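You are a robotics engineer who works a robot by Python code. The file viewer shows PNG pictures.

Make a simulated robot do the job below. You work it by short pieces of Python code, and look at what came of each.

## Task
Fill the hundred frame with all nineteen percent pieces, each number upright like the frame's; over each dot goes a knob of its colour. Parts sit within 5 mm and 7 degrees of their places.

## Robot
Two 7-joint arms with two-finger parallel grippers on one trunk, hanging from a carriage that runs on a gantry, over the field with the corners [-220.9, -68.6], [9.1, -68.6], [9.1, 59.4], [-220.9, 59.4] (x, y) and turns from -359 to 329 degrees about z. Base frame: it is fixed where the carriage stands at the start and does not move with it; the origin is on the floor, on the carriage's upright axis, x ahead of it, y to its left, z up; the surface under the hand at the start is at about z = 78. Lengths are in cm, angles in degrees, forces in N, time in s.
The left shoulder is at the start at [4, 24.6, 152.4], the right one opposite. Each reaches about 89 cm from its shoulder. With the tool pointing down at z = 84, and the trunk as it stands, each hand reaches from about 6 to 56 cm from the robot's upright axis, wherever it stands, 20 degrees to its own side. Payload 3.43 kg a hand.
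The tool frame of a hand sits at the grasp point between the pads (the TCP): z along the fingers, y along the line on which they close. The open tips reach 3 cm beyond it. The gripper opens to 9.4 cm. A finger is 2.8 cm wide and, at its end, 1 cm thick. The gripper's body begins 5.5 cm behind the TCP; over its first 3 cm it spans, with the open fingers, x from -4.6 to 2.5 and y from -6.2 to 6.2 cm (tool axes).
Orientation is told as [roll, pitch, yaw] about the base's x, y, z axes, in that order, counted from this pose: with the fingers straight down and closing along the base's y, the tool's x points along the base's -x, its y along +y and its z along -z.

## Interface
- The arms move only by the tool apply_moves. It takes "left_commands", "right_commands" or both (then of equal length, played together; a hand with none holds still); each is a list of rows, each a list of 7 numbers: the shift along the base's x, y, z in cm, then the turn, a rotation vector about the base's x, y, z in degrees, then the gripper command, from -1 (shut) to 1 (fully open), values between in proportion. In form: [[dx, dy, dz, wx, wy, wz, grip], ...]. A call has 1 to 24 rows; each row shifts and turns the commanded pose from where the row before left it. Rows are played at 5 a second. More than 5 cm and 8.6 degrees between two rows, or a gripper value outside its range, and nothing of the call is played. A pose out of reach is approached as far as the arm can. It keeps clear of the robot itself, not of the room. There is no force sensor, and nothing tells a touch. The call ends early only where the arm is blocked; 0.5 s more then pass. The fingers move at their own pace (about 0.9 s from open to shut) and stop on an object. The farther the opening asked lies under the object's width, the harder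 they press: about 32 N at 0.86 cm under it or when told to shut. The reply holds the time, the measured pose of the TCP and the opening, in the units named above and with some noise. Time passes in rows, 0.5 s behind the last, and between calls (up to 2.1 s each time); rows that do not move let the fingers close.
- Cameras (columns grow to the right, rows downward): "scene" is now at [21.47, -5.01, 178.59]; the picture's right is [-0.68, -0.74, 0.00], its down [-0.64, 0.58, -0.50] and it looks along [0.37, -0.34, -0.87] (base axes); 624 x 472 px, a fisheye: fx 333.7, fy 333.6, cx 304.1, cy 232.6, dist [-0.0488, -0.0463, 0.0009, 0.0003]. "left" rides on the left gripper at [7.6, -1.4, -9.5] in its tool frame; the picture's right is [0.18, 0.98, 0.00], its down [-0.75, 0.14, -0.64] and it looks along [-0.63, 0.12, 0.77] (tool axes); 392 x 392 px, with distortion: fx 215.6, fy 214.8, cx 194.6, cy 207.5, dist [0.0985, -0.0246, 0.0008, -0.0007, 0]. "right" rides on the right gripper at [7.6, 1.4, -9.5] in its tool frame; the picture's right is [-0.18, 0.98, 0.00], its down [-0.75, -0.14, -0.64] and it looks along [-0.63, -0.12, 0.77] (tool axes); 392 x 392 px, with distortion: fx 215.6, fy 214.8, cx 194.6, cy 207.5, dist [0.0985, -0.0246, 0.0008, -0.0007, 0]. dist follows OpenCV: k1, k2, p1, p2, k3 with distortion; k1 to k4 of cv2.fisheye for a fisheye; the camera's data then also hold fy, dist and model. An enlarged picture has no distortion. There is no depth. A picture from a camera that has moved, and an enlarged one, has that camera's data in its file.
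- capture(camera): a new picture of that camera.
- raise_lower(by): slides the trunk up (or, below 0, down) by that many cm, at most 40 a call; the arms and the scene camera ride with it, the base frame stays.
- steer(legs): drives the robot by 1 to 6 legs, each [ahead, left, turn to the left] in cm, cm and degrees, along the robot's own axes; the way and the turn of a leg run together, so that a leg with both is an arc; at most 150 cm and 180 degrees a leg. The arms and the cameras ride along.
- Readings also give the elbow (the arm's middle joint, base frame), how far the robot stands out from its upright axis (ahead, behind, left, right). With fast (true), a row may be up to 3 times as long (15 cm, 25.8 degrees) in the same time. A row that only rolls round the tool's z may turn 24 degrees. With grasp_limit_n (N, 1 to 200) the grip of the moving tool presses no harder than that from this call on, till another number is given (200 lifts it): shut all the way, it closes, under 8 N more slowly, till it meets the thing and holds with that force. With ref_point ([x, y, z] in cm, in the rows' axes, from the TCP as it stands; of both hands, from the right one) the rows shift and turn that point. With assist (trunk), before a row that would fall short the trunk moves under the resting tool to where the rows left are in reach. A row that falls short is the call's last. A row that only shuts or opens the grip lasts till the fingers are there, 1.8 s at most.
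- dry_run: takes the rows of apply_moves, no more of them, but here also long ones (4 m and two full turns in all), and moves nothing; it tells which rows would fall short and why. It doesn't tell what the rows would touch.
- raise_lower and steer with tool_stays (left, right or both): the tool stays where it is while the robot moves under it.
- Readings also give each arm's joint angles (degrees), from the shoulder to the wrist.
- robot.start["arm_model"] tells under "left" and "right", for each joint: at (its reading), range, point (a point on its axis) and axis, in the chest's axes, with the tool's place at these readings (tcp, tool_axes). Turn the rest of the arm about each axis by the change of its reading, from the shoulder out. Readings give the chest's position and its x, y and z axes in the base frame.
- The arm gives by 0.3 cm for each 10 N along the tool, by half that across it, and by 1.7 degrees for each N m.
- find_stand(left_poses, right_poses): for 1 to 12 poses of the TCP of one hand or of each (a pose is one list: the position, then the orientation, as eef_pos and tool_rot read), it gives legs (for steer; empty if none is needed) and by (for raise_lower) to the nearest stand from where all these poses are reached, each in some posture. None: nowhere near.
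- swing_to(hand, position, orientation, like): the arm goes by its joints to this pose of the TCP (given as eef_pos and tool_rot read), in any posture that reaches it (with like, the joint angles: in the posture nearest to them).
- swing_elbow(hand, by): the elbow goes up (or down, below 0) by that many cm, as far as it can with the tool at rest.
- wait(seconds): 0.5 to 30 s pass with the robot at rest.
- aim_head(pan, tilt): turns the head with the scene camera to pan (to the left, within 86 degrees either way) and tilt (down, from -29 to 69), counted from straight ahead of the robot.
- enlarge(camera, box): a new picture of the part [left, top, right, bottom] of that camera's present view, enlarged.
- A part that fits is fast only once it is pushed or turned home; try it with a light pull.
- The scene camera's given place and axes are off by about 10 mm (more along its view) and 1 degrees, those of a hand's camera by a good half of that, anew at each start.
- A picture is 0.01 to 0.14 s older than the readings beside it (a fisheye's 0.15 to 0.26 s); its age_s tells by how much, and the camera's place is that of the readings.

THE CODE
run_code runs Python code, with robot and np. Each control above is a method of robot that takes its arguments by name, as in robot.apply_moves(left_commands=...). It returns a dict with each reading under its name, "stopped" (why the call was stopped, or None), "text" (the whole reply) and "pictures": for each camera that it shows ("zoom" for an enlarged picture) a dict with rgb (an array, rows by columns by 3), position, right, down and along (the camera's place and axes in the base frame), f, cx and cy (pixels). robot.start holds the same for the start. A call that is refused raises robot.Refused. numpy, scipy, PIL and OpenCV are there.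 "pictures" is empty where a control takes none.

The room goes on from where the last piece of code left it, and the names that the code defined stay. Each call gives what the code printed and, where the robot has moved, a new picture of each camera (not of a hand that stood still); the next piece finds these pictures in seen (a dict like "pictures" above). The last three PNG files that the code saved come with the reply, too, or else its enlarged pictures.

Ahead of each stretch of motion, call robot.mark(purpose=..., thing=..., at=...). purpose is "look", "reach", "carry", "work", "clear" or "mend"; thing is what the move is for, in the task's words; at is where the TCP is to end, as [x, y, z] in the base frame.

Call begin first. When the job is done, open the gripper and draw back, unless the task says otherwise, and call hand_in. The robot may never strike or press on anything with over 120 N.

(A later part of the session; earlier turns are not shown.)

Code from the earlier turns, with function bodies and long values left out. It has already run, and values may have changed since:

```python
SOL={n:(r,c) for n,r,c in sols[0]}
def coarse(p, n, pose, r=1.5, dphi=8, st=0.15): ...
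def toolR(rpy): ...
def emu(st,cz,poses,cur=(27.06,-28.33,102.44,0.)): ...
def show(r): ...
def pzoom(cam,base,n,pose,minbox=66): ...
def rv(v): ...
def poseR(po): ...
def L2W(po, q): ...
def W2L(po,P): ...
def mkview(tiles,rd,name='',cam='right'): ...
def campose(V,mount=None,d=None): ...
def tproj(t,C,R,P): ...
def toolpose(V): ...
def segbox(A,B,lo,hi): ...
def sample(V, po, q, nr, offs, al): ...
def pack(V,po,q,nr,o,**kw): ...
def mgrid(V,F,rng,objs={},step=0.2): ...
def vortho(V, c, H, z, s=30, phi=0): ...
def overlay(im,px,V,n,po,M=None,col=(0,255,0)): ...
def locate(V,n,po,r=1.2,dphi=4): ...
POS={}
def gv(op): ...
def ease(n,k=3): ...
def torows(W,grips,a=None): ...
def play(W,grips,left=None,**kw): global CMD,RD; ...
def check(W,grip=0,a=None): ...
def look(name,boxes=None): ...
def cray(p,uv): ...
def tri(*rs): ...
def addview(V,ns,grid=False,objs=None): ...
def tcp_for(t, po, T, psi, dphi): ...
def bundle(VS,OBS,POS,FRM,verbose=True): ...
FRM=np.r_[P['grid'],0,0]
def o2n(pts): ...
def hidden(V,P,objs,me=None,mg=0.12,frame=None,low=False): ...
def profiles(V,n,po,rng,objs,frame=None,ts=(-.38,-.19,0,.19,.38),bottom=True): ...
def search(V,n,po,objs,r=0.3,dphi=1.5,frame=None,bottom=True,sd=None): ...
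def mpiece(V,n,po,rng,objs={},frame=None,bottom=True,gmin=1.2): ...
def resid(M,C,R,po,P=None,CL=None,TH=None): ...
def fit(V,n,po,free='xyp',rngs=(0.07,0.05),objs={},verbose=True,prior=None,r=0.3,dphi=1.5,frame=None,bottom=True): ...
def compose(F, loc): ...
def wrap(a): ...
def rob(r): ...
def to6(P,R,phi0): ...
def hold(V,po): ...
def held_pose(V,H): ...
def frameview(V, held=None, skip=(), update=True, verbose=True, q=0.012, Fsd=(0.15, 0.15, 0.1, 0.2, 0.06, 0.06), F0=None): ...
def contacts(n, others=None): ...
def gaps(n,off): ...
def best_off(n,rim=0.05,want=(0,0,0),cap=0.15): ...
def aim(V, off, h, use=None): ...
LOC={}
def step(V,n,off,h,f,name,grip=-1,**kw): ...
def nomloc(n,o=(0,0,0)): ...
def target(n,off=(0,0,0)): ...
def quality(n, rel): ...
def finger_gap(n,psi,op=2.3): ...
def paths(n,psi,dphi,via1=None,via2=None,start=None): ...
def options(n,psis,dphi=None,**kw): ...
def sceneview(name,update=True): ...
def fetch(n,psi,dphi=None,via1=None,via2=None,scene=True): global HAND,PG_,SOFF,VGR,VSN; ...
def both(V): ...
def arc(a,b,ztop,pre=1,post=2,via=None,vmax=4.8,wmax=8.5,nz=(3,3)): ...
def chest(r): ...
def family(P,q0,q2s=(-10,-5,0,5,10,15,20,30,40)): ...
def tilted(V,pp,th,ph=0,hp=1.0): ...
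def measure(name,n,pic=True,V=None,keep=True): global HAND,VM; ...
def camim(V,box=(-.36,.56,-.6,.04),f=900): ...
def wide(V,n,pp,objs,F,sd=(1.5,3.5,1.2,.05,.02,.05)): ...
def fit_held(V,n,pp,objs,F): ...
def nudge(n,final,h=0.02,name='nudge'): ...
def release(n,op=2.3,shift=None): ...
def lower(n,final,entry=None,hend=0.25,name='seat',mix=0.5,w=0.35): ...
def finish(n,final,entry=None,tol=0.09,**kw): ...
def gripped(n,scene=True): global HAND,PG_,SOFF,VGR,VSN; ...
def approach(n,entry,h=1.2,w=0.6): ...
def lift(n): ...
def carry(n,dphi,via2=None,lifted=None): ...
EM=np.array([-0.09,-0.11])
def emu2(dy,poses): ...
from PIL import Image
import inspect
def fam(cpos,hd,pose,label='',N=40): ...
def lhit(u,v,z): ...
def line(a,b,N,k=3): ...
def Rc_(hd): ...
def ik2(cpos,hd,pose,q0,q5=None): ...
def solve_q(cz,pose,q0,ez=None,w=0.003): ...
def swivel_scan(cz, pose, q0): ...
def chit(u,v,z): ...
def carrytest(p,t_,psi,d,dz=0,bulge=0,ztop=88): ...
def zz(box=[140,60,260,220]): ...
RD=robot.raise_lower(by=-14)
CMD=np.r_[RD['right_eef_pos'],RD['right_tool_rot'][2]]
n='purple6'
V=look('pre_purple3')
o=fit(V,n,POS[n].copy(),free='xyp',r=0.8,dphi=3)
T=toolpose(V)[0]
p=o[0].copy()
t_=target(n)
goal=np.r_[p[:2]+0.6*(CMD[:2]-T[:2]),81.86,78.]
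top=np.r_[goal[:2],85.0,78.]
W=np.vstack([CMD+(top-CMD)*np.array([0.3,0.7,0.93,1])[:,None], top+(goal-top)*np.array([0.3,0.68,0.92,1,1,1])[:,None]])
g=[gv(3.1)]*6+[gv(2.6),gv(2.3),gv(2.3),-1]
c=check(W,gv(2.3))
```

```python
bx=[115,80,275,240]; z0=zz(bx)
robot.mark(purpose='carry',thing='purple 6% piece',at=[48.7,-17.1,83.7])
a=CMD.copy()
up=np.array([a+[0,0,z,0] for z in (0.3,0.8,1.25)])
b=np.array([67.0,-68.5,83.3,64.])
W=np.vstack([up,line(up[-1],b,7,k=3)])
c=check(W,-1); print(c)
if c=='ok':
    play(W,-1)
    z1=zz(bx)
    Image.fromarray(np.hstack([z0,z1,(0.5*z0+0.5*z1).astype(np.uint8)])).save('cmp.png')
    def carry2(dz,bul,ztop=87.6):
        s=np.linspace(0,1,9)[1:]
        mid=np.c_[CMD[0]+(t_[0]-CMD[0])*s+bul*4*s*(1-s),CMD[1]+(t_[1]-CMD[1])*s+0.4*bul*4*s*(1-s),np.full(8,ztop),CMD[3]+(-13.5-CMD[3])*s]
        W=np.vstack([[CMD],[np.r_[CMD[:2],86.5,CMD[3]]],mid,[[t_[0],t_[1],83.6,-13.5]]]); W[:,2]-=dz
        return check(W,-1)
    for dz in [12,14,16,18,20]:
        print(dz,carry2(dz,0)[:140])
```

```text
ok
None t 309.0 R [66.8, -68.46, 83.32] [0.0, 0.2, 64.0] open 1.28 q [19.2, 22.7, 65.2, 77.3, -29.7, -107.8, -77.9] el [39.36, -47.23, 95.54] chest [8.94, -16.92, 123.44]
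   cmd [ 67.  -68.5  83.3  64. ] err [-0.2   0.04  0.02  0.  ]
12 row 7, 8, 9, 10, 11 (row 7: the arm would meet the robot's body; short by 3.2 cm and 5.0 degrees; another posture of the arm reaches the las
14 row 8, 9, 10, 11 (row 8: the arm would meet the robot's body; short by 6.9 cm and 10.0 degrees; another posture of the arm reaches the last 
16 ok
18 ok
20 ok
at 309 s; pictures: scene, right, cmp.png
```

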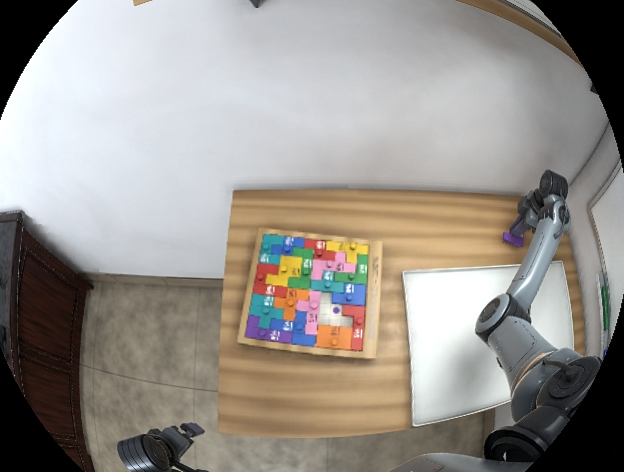

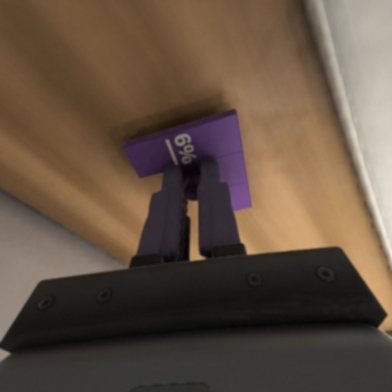

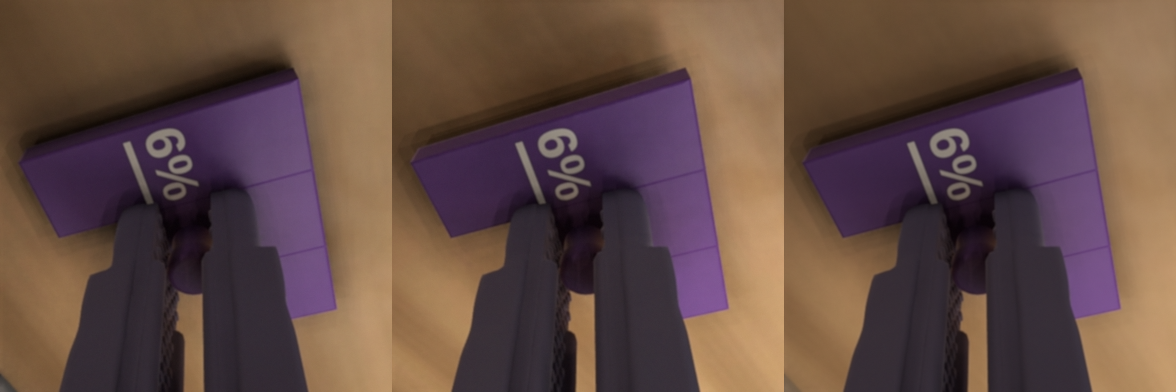

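```python
RD=robot.raise_lower(by=18,tool_stays='right'); print(RD['text'])
z2=zz(bx)
Image.fromarray(np.hstack([z0,z2,(0.5*z0+0.5*z2).astype(np.uint8)])).save('cmp.png')
print(CMD, carry2(0,0))
```

```text
clock: 312.3
left_eef_pos: [17.35, 14.71, 100.32]
left_tool_rot: [0.0, 0.1, 54.7]
left_opening: 9.42
left_joint angles: [-37.0, 17.0, -10.9, 143.7, 25.6, -105.4, 24.2]
left_elbow: [-17.29, 8.51, 113.58]
right_eef_pos: [66.9, -68.47, 83.39]
right_tool_rot: [-0.1, 0.2, 64.0]
right_opening: 1.28
right_joint angles: [13.1, 28.5, 53.7, 45.7, -20.5, -75.6, -78.0]
right_elbow: [37.95, -50.77, 113.94]
trunk travel left (down, up): [-56.7, 21.4]
robot x, y, heading: [8.69, -16.77, 24.5]
stands out: [36.9, 20.7, 40.6, 76.9]
chest position: [8.91, -17.02, 141.39]
chest axes: [[0.9094, 0.4159, 0.0], [-0.4159, 0.9094, 0.0], [0.0, 0.0, 1.0]]
head pan, tilt: [-25.1, 62.1]
[ 67.  -68.5  83.3  64. ] ok
at 312 s; pictures: scene, left, cmp.png
```

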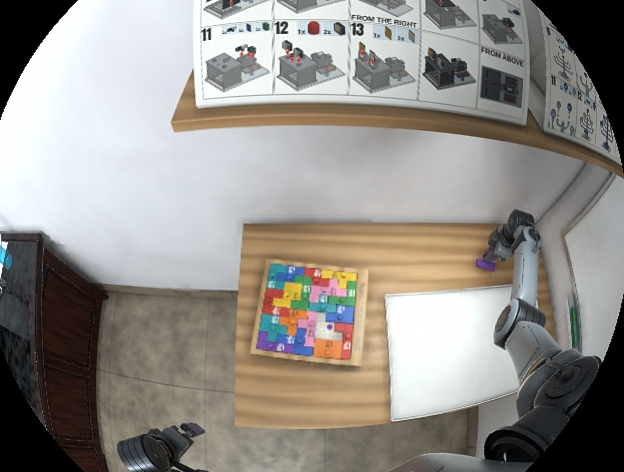

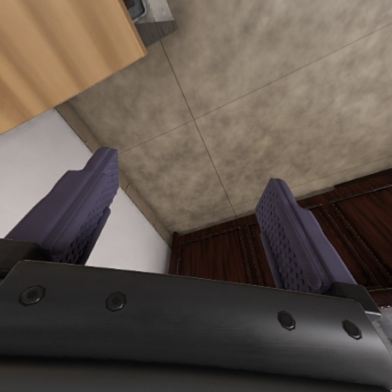

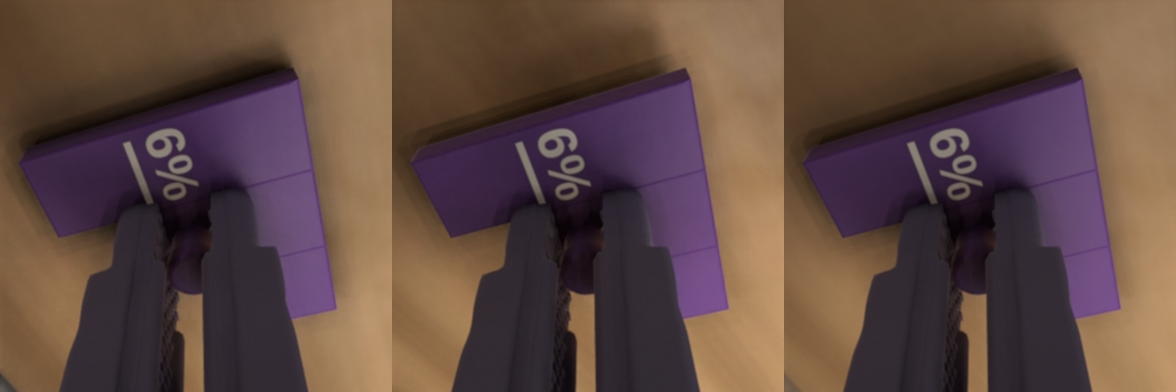

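```python
import dis
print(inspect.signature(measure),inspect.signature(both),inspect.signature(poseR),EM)
T=toolpose(VGR)[0]; po=PG_ if not isinstance(PG_,dict) else PG_[n]; print(T,po)
bo=best_off(n); print('best',bo)
t_=target(n); d=((t_[3]-po[3]+180)%360)-180
ph=np.radians(FRM[3]); cdir=np.array([np.sin(ph),-np.cos(ph)]); rdir=-np.array([np.cos(ph),np.sin(ph)]); print(cdir,rdir)
err=0.12*rdir-0.09*cdir
xy=t_[:2]-(Rc_(d)[:2,:2]@(po[:2]-T[:2]))-err+0.0*rdir+0.04*cdir
goal=np.r_[xy,t_[2]+1.5+(T[2]-po[2])+0.1,78+d+0.2]; print(goal)
W=arc(CMD.copy(),goal,87.8,pre=1,post=2,vmax=4.2,wmax=8.5,nz=(4,3)); print(np.round(W,1))
print(check(W,-1))
```

```text
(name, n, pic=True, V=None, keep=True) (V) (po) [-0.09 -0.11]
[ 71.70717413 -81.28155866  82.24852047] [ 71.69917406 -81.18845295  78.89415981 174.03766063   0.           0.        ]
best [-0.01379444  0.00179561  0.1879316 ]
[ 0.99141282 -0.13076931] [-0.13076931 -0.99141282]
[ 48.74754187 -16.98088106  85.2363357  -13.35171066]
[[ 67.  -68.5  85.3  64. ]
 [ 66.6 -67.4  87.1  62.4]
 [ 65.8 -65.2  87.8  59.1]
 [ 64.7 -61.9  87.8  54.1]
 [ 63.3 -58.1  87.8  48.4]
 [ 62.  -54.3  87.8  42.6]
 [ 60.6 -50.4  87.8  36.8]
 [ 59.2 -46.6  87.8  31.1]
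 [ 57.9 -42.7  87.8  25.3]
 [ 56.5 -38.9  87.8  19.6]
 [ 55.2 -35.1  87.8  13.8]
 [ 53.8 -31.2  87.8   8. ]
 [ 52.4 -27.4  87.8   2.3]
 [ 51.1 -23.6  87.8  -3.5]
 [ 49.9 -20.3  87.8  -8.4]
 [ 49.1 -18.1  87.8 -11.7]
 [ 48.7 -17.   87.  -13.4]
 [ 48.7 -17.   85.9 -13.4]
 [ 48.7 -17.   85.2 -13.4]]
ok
at 312 s; pictures: scene
```

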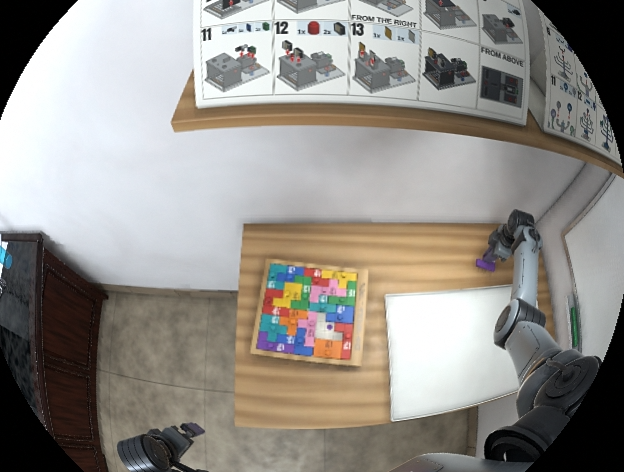

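```python
W2=np.vstack([CMD+[0,0,0.7,0],W[:16],np.r_[goal[0]+0.08,goal[1]-0.25,87.7,goal[3]+0.3],W[16:],W[-1]])
c=check(W2,-1); print(c)
if c=='ok':
    play(W2,-1)
    assert RD['right_opening']>1.05
    Vh=measure('hov_'+n,n,keep=False)
    bo=best_off(n); print('best',bo*np.array([10,10,1]),gaps(n,bo))
```

```text
ok
None t 316.9 R [48.58, -16.9, 85.45] [0.2, 0.6, -13.4] open 1.28 q [-8.9, 2.6, -18.6, 99.4, 23.5, -90.4, 33.3] el [21.07, -39.37, 107.3] chest [8.91, -17.02, 141.39]
   cmd [ 48.75 -16.98  85.24 -13.35] err [-0.17  0.08  0.21 -0.05]
frame [ 0.051 -0.19  -0.01  -0.074  0.012 -0.012] sd [0.01  0.007 0.012 0.049] | purple5 7/1.00 [-0.15  0.3   0.12]; teal6 12/1.00 [-0.47  0.17 -0.57]; red6 23/0.87 [-0.73 -0.02  0.03]; teal5 9/0.67 [-0.85  0.11  0.07]; blue4 10/0.50 [-1.54  0.37 -0.04]; yellow6 36/1.00 [-1.18  0.32  0.  ]; blue6 43/1.00 [-0.35 -0.2   0.11]; orange5 52/1.00 [-0.52 -0.56  0.02]; green6 33/1.00 [-1.78 -0.23  0.03]; pink5 44/1.00 [ 0.07 -0.47 -0.11]; orange6 49/0.86 [ 0.95 -0.13  0.15]; teal4 14/0.57 [-2.09  0.33  0.82]; pink6 18/1.00 [-1.78 -0.01  0.37]; blue5 12/0.50 [-0.65  1.39 -0.05]; red5 35/0.60 [0.7  0.99 0.11]
purple6 rigid (dr,dc,h mm; deg) [-1.77 -1.26 19.11  0.18] seen [-1.75 -1.17 19.07  0.23] n 56 inl 0.98 th 0 tilt [0.24 0.41] corners 18.8..19.5 gaps {'pink5': -1.45, 'orange6': -0.5, 'red5': 2.57, 'blue5': 1.72, 'teal4': 2.05}
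   arm off its command (mm) [-0.43 -2.23  3.11]
best [-0.18547353  0.05336997  0.12937103] {'pink5': 0.17, 'orange6': 0.75, 'red5': 1.41, 'blue5': 0.14, 'teal4': 0.77}
at 317 s; pictures: scene, right, o.png
```

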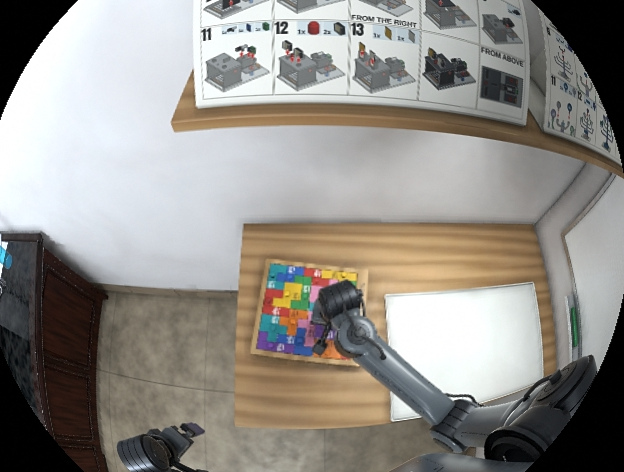

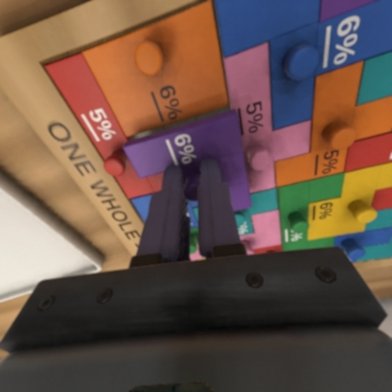

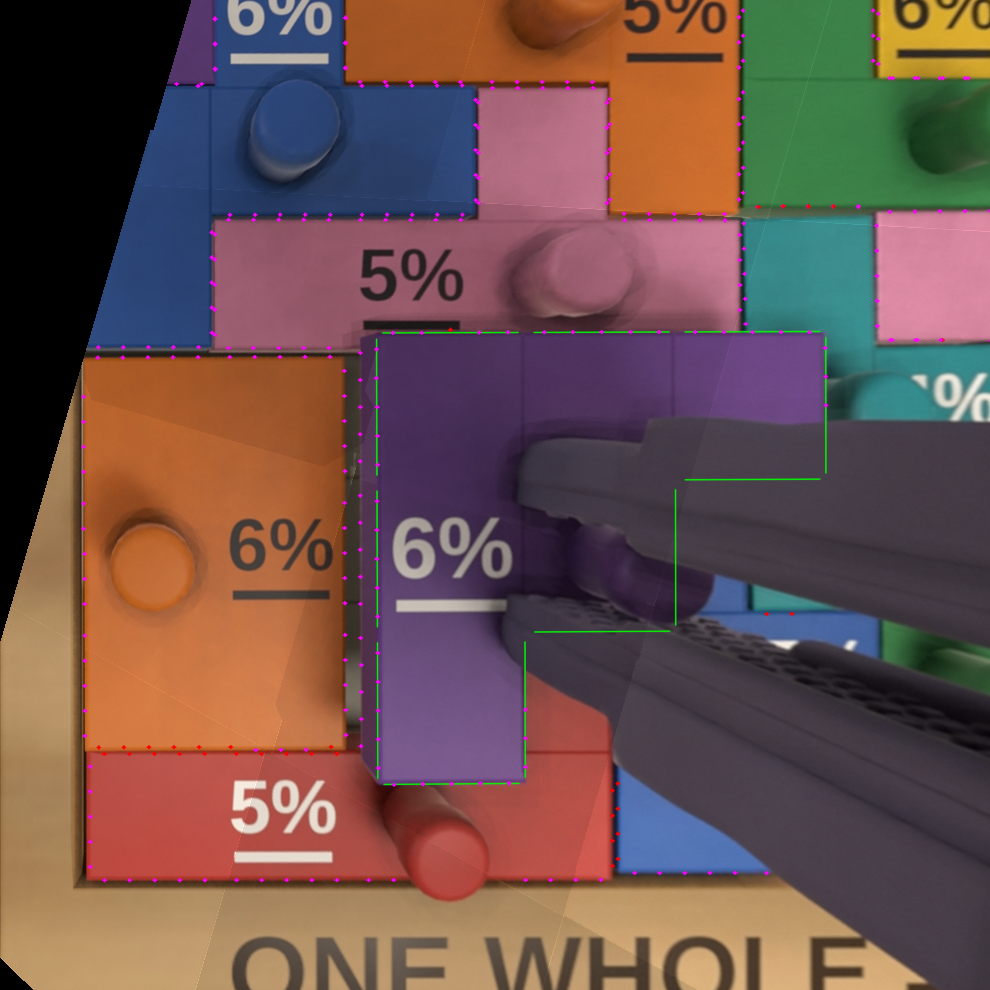

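```python
approach(n,np.array([-0.02,0.01,0.1]),h=1.25,w=0.85)
```

```text
None t 317.9 R [48.74, -17.32, 84.71] [0.2, 0.6, -13.4] open 1.28 q [-9.2, 2.0, -17.5, 98.5, 23.1, -89.2, 32.5] el [20.76, -38.86, 107.87] chest [8.91, -17.02, 141.39]
   cmd [ 48.83 -17.16  84.6  -13.48] err [-0.09 -0.16  0.11  0.08]
frame [ 0.044  0.037  0.05  -0.035  0.031 -0.042] sd [0.01  0.007 0.012 0.051] | purple5 4/1.00 [-0.14  0.27  0.08]; teal6 8/1.00 [-0.47  0.17 -0.57]; red6 15/0.93 [-0.7  -0.02  0.05]; yellow6 24/1.00 [-1.2   0.31  0.01]; blue6 39/0.95 [-0.34 -0.26  0.07]; orange5 47/1.00 [-0.52 -0.55  0.04]; green6 29/1.00 [-1.79 -0.23 -0.  ]; pink5 44/1.00 [ 0.05 -0.43 -0.07]; orange6 46/0.78 [ 0.91 -0.1   0.21]; teal4 15/0.60 [-2.11  0.31  0.72]; pink6 19/1.00 [-1.76  0.09  0.34]; blue5 8/1.00 [-0.63  1.28 -0.15]; red5 35/0.63 [0.74 0.93 0.15]
purple6 rigid (dr,dc,h mm; deg) [ 1.54  0.13 12.49  0.21] seen [ 1.58  0.22 12.47  0.22] n 56 inl 1.00 th 0 tilt [0.21 0.33] corners 12.3..12.8 gaps {'pink5': 1.88, 'orange6': 0.89, 'red5': -0.42, 'blue5': -1.6, 'teal4': 0.66}
   arm off its command (mm) [ 1.26 -1.99  2.82]
   miss [1.78 0.12 0.12]
at 318 s; pictures: scene, right, o.png
```

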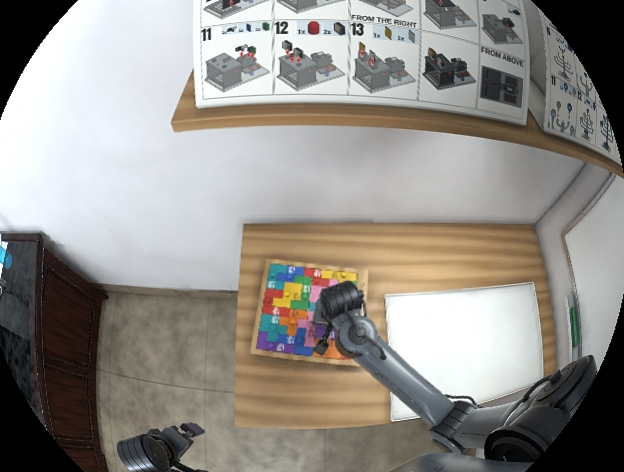

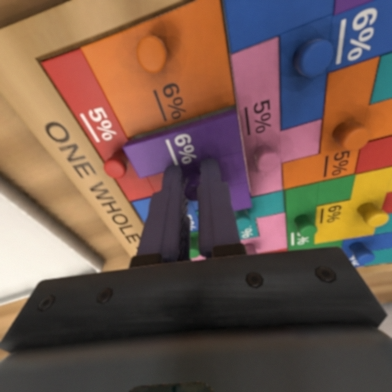

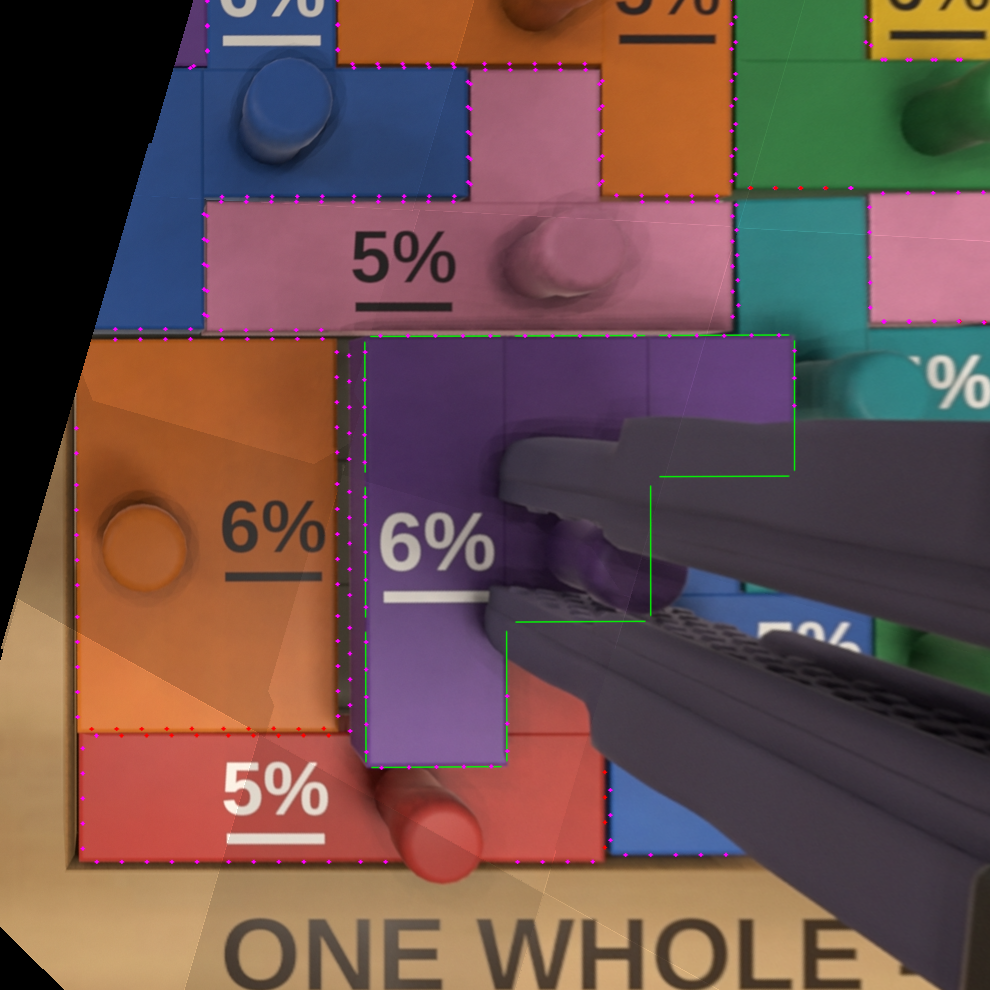

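```python
approach(n,np.array([-0.02,0.01,0.1]),h=1.06,w=0.8)
```

```text
None t 318.8 R [48.75, -17.08, 84.5] [0.2, 0.6, -13.4] open 1.28 q [-9.0, 1.8, -17.4, 97.8, 23.0, -88.9, 32.4] el [20.69, -38.62, 107.55] chest [8.91, -17.02, 141.39]
   cmd [ 48.82 -17.02  84.44 -13.6 ] err [-0.07 -0.06  0.06  0.2 ]
frame [ 0.062 -0.095  0.023 -0.02   0.035 -0.047] sd [0.01  0.007 0.012 0.052] | purple5 4/1.00 [-0.13  0.28  0.08]; teal6 8/1.00 [-0.47  0.17 -0.56]; red6 14/0.93 [-0.71 -0.02  0.06]; yellow6 23/1.00 [-1.21  0.31  0.  ]; blue6 39/0.87 [-0.3  -0.25  0.07]; orange5 46/1.00 [-0.51 -0.54  0.05]; green6 29/1.00 [-1.8  -0.23 -0.  ]; pink5 44/1.00 [ 0.07 -0.41 -0.06]; orange6 46/0.78 [ 0.93 -0.04  0.23]; teal4 17/0.59 [-2.12  0.33  0.72]; pink6 18/1.00 [-1.77  0.09  0.33]; blue5 9/1.00 [-0.66  1.26 -0.16]; red5 35/0.57 [0.72 0.73 0.17]
purple6 rigid (dr,dc,h mm; deg) [ 0.19  0.8  10.11  0.24] seen [ 0.21  0.92 10.09  0.27] n 56 inl 1.00 th 0 tilt [0.24 0.37] corners 9.9..10.5 gaps {'pink5': 0.48, 'orange6': 1.56, 'red5': 0.46, 'blue5': -0.22, 'teal4': -0.01}
   arm off its command (mm) [ 1.27 -0.99  2.12]
   miss [0.41 0.82 0.17]
at 319 s; pictures: scene, o.png
```

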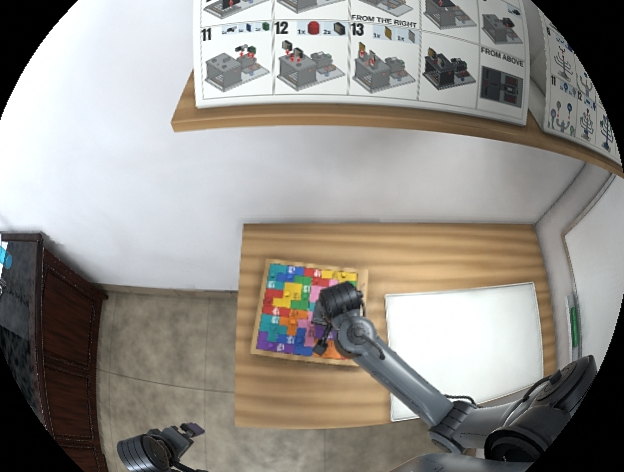

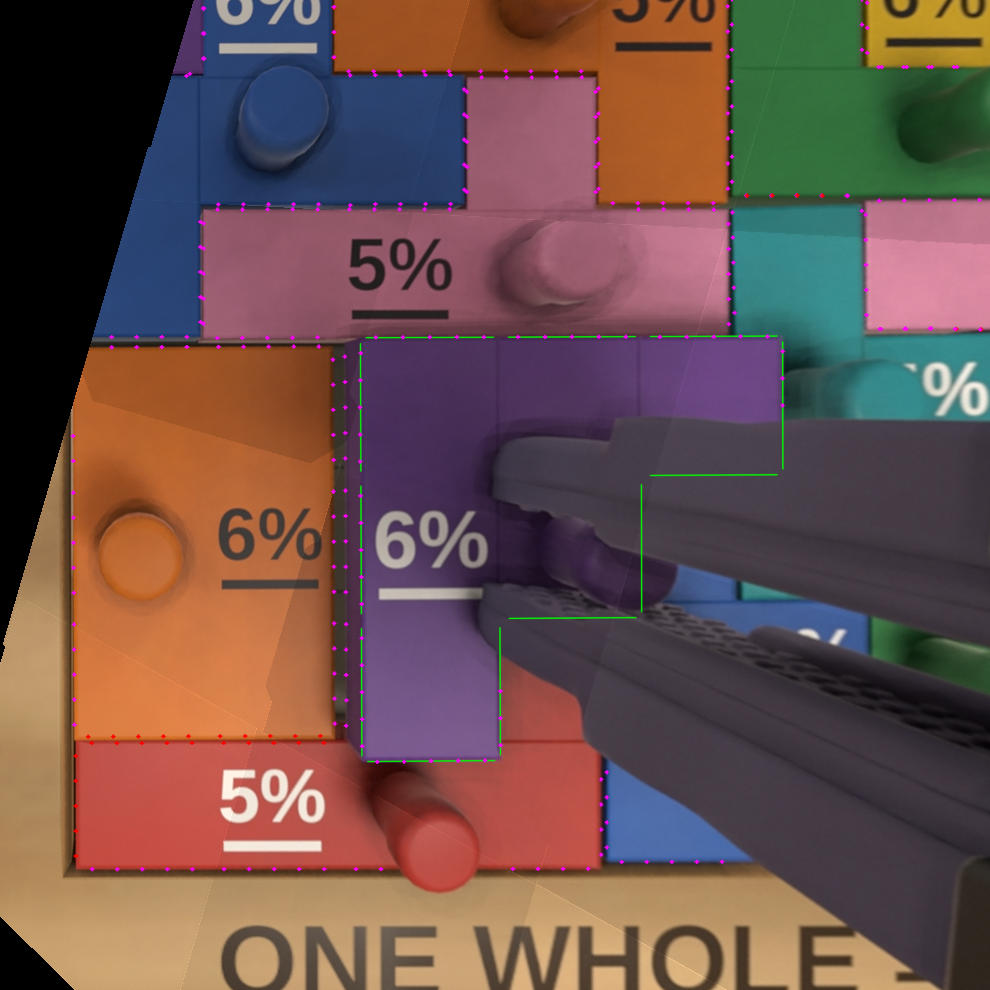

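```python
finish(n,np.array([-0.01,0.04,0.15]),np.array([-0.01,0.04,0.15]),w=1.0,hend=0.2,tol=0.15)
```

```text
None t 320.3 R [48.48, -16.89, 83.71] [0.1, 0.6, -13.8] open 1.28 q [-8.9, 1.2, -17.4, 96.5, 23.2, -87.6, 32.7] el [20.68, -38.33, 107.27] chest [8.91, -17.02, 141.39]
   cmd [ 48.78 -16.98  83.63 -13.73] err [-0.3   0.09  0.08 -0.07]
frame [ 0.107 -0.018 -0.047 -0.217 -0.    -0.02 ] sd [0.01  0.008 0.011 0.053] | purple5 5/0.80 [-0.12  0.29  0.1 ]; teal6 7/1.00 [-0.38  0.19 -0.54]; red6 11/1.00 [-0.66 -0.02  0.05]; yellow6 21/1.00 [-1.17  0.29  0.02]; blue6 39/0.87 [-0.47 -0.21  0.17]; orange5 46/1.00 [-0.47 -0.52  0.09]; green6 29/1.00 [-1.77 -0.22  0.04]; pink5 25/1.00 [ 0.01 -0.43 -0.14]; orange6 41/1.00 [ 0.99 -0.23  0.12]; teal4 17/0.71 [-2.15  0.36  0.73]; pink6 14/1.00 [-1.77  0.08  0.32]; blue5 9/1.00 [-0.7   1.37 -0.06]; red5 44/0.93 [0.71 0.9  0.17]
purple6 rigid (dr,dc,h mm; deg) [-1.76 -0.88  2.24 -0.14] seen [-1.73 -0.78  2.24  0.11] n 41 inl 0.98 th 0 tilt [0.27 0.35] corners 2.0..2.6 gaps {'pink5': -1.35, 'orange6': -0.1, 'red5': 2.25, 'blue5': 1.67, 'teal4': 1.59}
   arm off its command (mm) [-0.35 -2.17  2.35]
   miss [-1.63 -1.18  0.24 -0.04]
None t 320.8 R [48.62, -16.92, 83.58] [0.1, 0.6, -13.8] open 1.28 q [-8.9, 1.1, -17.3, 96.1, 23.1, -87.2, 32.7] el [20.61, -38.27, 107.6] chest [8.91, -17.02, 141.39]
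   cmd [ 48.78 -16.98  83.4  -13.73] err [-0.16  0.06  0.18 -0.07]
None t 321.6 R [48.62, -16.92, 83.58] [0.1, 0.6, -13.8] open 2.28 q [-8.9, 1.1, -17.3, 96.1, 23.1, -87.2, 32.7] el [20.61, -38.27, 107.6] chest [8.91, -17.02, 141.39]
   cmd [ 48.78 -16.98  83.4  -13.73] err [-0.16  0.06  0.18 -0.07]
at 322 s; pictures: scene, right, o.png
```

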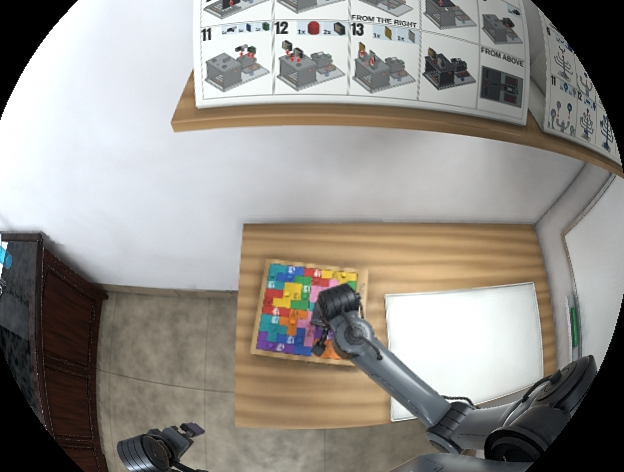

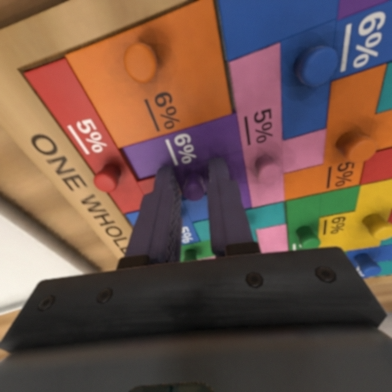

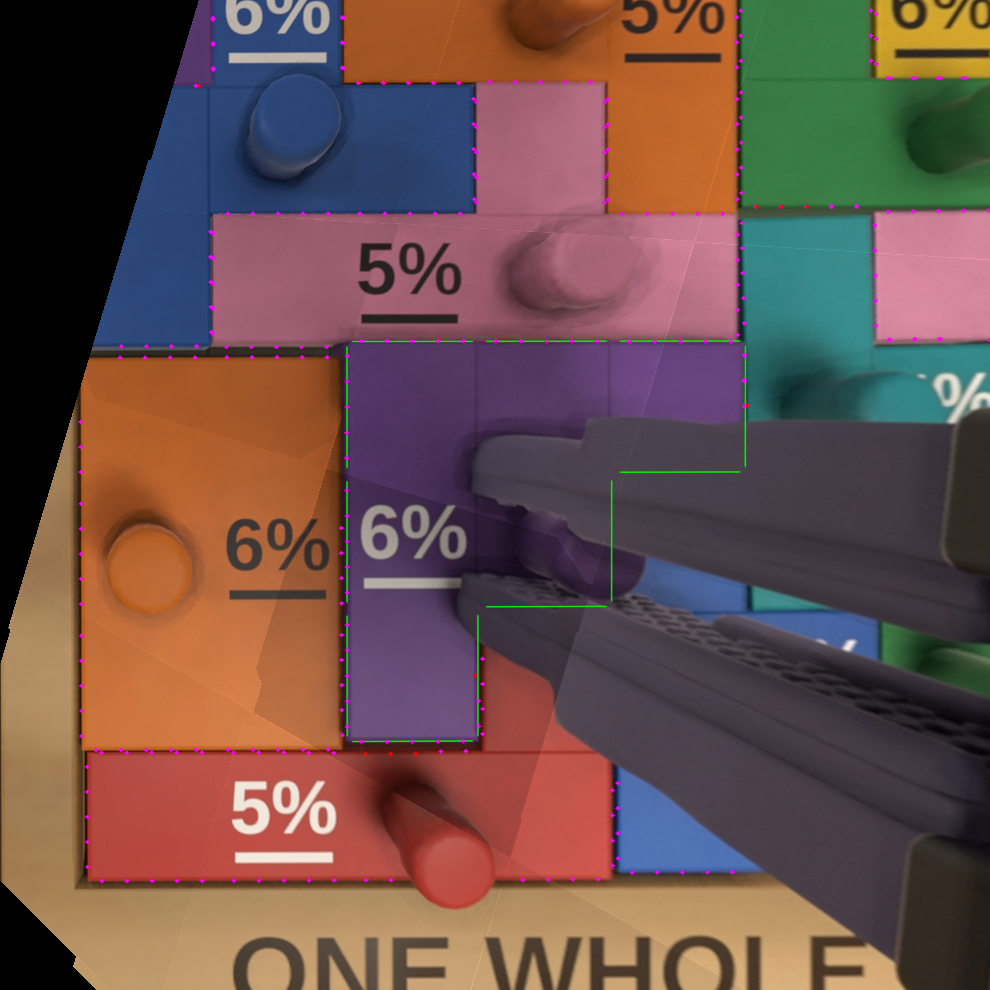

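```python
Vr=look('rel_purple')
try:
    pp=target(n).copy(); o=fit(Vr,n,pp,free='xyzp',r=0.3,dphi=1.5); print('height over seat (mm)',round(10*(o[0][2]-pp[2]),1))
    for m in ['orange6','pink5','red5']:
        pp=target(m).copy(); o=fit(Vr,m,pp,free='xyzp',r=0.3,dphi=1.5,verbose=False); print(m,round(10*(o[0][2]-pp[2]),1))
except Exception as e: print(e)
a=CMD.copy(); ok=False
for b in [np.array([52,-45,93,-13.7]),np.array([54,-46,91,-13.7]),np.array([54,-46,89,-13.7])]:
    up=np.array([a+[0,0,z,0] for z in (0.7,2.0,3.6)])
    Wm=line(up[-1],b,9,k=2); tt=(np.arange(9)+1)/9; Wm[:,2]=88+(b[2]-88)*tt**2
    W=np.vstack([up,Wm]); c=check(W,gv(2.3)); print(c[:150])
    if c=='ok': ok=True; break
if ok:
    robot.mark(purpose='clear',thing='hundred frame',at=[float(x) for x in b[:3]])
    play(W,[gv(2.3)]*4+[1.0]*8)
```

```text
purple6  n= 31 [ 48.844 -16.962  80.29   82.4     0.      0.   ] med 0.0015 inl 0.97 sd [0.005 0.005 0.013 0.08 ]
height over seat (mm) 0.1
orange6 -0.0
pink5 -0.4
red5 1.8
ok
None t 324.4 R [51.68, -43.54, 92.53] [0.2, 0.5, -13.9] open 9.4 q [-15.8, -4.3, 27.4, 116.2, 20.4, -101.3, -9.1] el [16.29, -39.33, 108.21] chest [8.9, -17.0, 141.42]
   cmd [ 52.  -45.   93.  -13.7] err [-0.32  1.46 -0.47 -0.2 ]
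clock: 324.4
left_eef_pos: [17.33, 14.73, 100.36]
left_tool_rot: [0.0, 0.1, 54.7]
left_opening: 9.42
left_joint angles: [-37.1, 17.0, -10.9, 143.7, 25.6, -105.4, 24.2]
left_elbow: [-17.47, 8.54, 113.82]
right_eef_pos: [51.68, -43.54, 92.53]
right_tool_rot: [0.2, 0.5, -13.9]
right_opening: 9.4
right_joint angles: [-15.8, -4.3, 27.4, 116.2, 20.4, -101.3, -9.1]
right_elbow: [16.29, -39.33, 108.21]
right hand out of reach, approached as far as the arm can: row 12 (row 12: the arm would meet the robot's body; short by 1.5 cm and 0.0 degrees)
right joints allow a turn about the tool's z of: [210.0, 0.0]
trunk travel left (down, up): [-56.7, 21.4]
robot x, y, heading: [8.68, -16.77, 24.5]
stands out: [33.3, 20.8, 40.6, 47.9]
chest position: [8.9, -17.0, 141.42]
chest axes: [[0.9094, 0.4159, 0.0], [-0.4159, 0.9094, 0.0002], [0.0001, -0.0002, 1.0]]
head pan, tilt: [-25.1, 62.1]
Traceback (most recent call last):
  File "code151", line 15, in <module>
    play(W,[gv(2.3)]*4+[1.0]*8)
    ~~~~^^^^^^^^^^^^^^^^^^^^^^^
RuntimeError: move did not end as planned
at 324 s; pictures: scene, right, 1770_zoom.png, 1771_zoom.png, 1772_zoom.png
```

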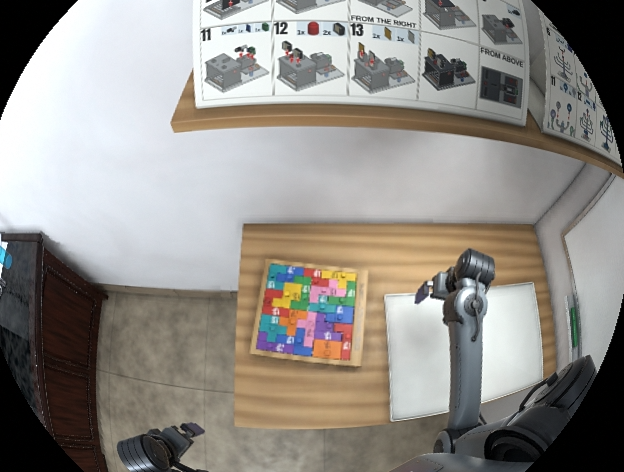

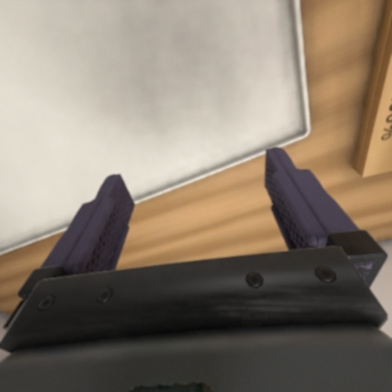

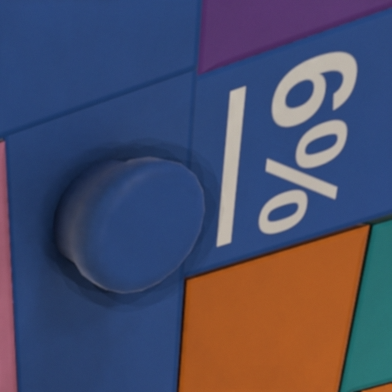

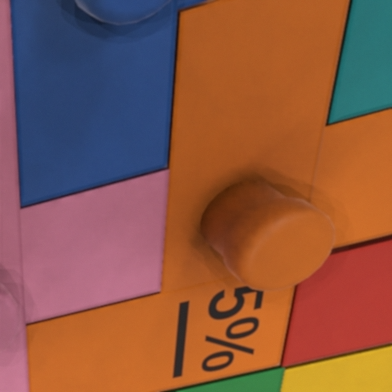

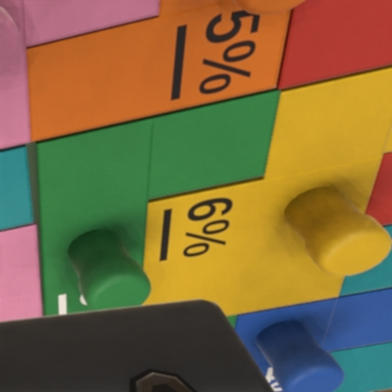

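```python
CMD=np.r_[RD['right_eef_pos'],RD['right_tool_rot'][2]]
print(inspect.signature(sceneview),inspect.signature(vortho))
Vs=sceneview('final')
im=vortho(Vs,Vs['F'],14.5,80.28,34,Vs['F'][3])
im=im[0] if isinstance(im,tuple) else im
Image.fromarray(np.clip(im,0,255).astype(np.uint8)).save('final_top.png')
for rr,dp in [(0.15,0.6),(0.08,0.3)]:
    pp=target('red5').copy(); pp[:2]+=0.07*rdir+0.09*cdir+(fit(Vr,'orange6',target('orange6').copy(),free='xyp',r=0.3,dphi=1,verbose=False)[0][:2]-target('orange6')[:2]-0.095*rdir)
    o=fit(Vr,'red5',pp,free='xyzp',r=rr,dphi=dp); print('red5 h',round(10*(o[0][2]-pp[2]),1))
t9=target('red5')
im=vortho(Vr,np.r_[t9[:2]+1.0*(-rdir),t9[2:]],7,80.28,70,FRM[3]); im=im[0] if isinstance(im,tuple) else im
Image.fromarray(np.clip(im,0,255).astype(np.uint8)).save('red_close.png')
```

```text
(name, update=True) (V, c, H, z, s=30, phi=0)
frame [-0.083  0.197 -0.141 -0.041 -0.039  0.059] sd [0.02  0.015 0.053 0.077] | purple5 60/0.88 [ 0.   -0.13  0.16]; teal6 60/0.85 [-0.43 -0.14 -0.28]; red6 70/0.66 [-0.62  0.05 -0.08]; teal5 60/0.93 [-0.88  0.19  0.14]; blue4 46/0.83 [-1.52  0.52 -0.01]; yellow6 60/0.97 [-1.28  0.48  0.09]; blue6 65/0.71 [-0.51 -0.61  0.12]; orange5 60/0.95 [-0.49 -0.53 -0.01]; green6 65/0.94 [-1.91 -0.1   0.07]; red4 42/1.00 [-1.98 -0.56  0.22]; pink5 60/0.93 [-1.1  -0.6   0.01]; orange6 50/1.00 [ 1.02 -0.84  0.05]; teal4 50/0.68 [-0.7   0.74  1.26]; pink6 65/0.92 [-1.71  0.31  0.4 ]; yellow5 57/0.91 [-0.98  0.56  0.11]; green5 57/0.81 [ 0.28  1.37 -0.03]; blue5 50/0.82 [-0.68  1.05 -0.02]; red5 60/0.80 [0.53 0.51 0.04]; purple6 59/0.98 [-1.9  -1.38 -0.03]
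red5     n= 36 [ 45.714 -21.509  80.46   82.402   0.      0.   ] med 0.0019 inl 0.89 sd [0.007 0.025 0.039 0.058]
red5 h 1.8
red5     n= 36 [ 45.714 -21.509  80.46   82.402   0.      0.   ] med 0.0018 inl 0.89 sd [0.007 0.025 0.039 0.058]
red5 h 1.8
at 324 s; pictures: final_top.png, red_close.png
```

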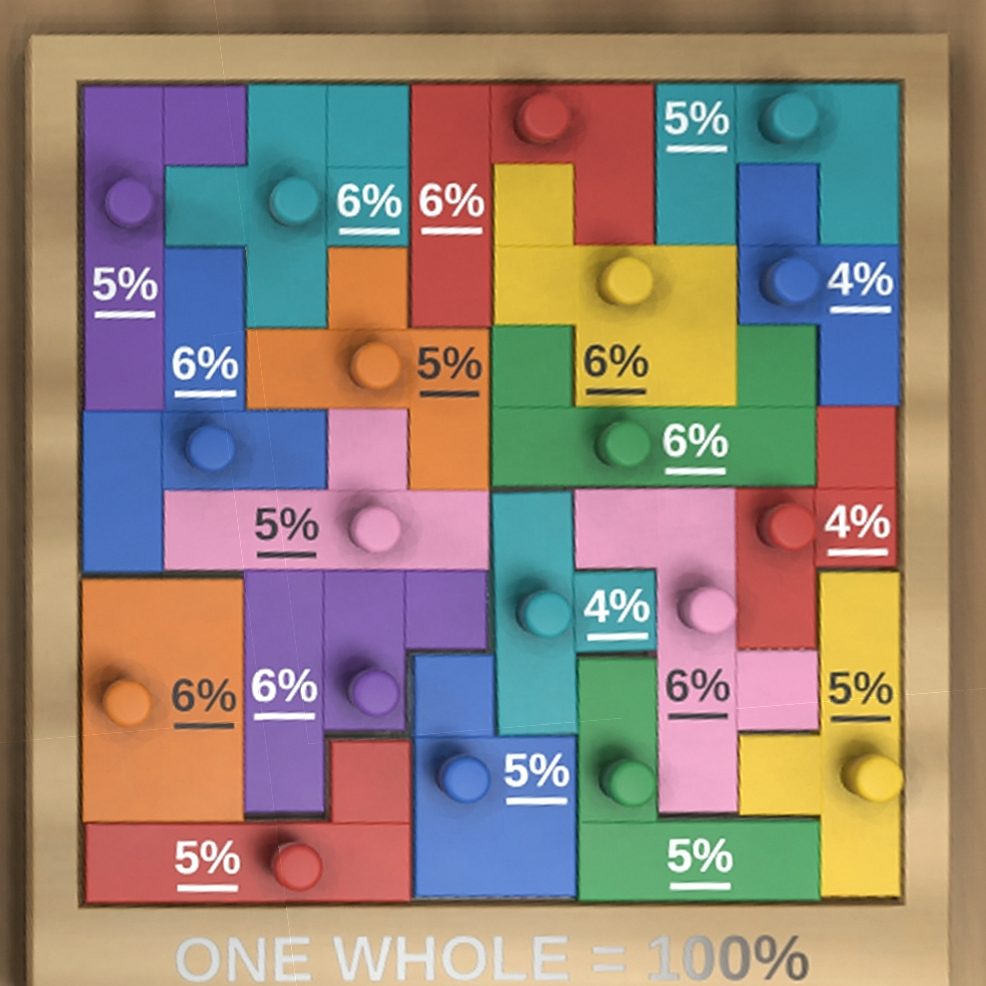

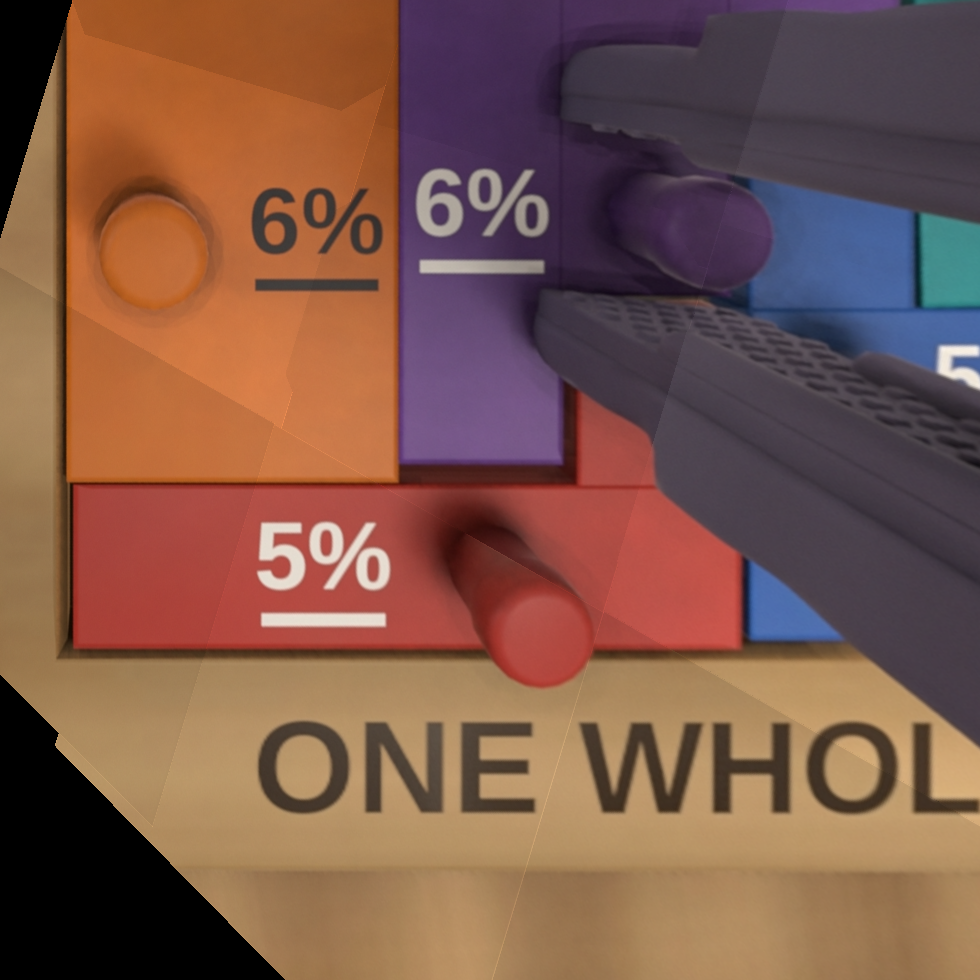

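```python
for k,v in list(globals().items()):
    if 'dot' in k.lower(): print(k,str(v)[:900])
print({k:(v if not hasattr(v,'shape') else v.tolist()) for k,v in SOL.items()} if isinstance(SOL,dict) else SOL)
print(max(np.hypot(*v[:2]) for v in LOC.values())*10,max(abs(v[2]) for v in LOC.values()),len(LOC))
z=robot.enlarge(camera='scene',box=[370,200,624,440]); Image.fromarray(z['pictures']['zoom']['rgb']).save('side.png')
```

```text
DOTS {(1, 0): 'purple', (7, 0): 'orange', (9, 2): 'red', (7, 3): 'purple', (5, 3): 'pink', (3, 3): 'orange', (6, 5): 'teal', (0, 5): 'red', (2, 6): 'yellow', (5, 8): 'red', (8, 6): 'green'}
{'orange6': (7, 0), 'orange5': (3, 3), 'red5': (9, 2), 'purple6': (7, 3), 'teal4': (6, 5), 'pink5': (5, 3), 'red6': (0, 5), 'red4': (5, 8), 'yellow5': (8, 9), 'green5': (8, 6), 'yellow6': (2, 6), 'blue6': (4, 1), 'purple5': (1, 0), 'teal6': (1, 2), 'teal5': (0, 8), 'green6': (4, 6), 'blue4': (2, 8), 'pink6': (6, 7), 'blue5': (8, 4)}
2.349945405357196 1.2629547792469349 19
at 324 s; pictures: side.png
```

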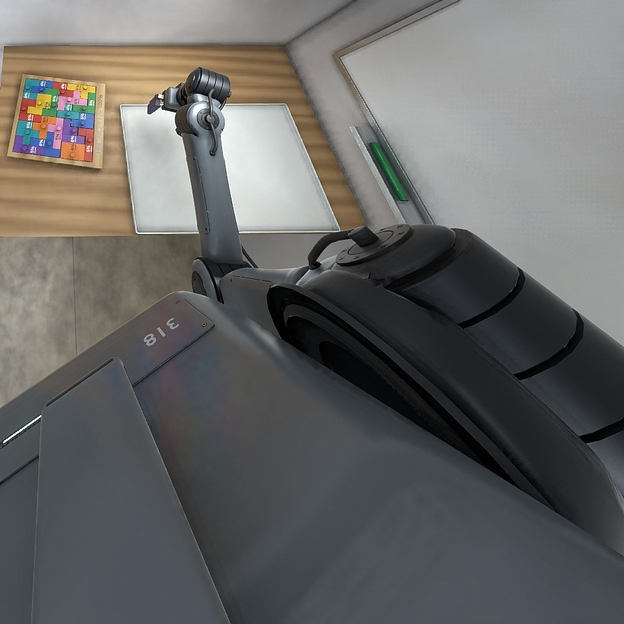

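Request:
hand_in()

```text
Handed in.
```

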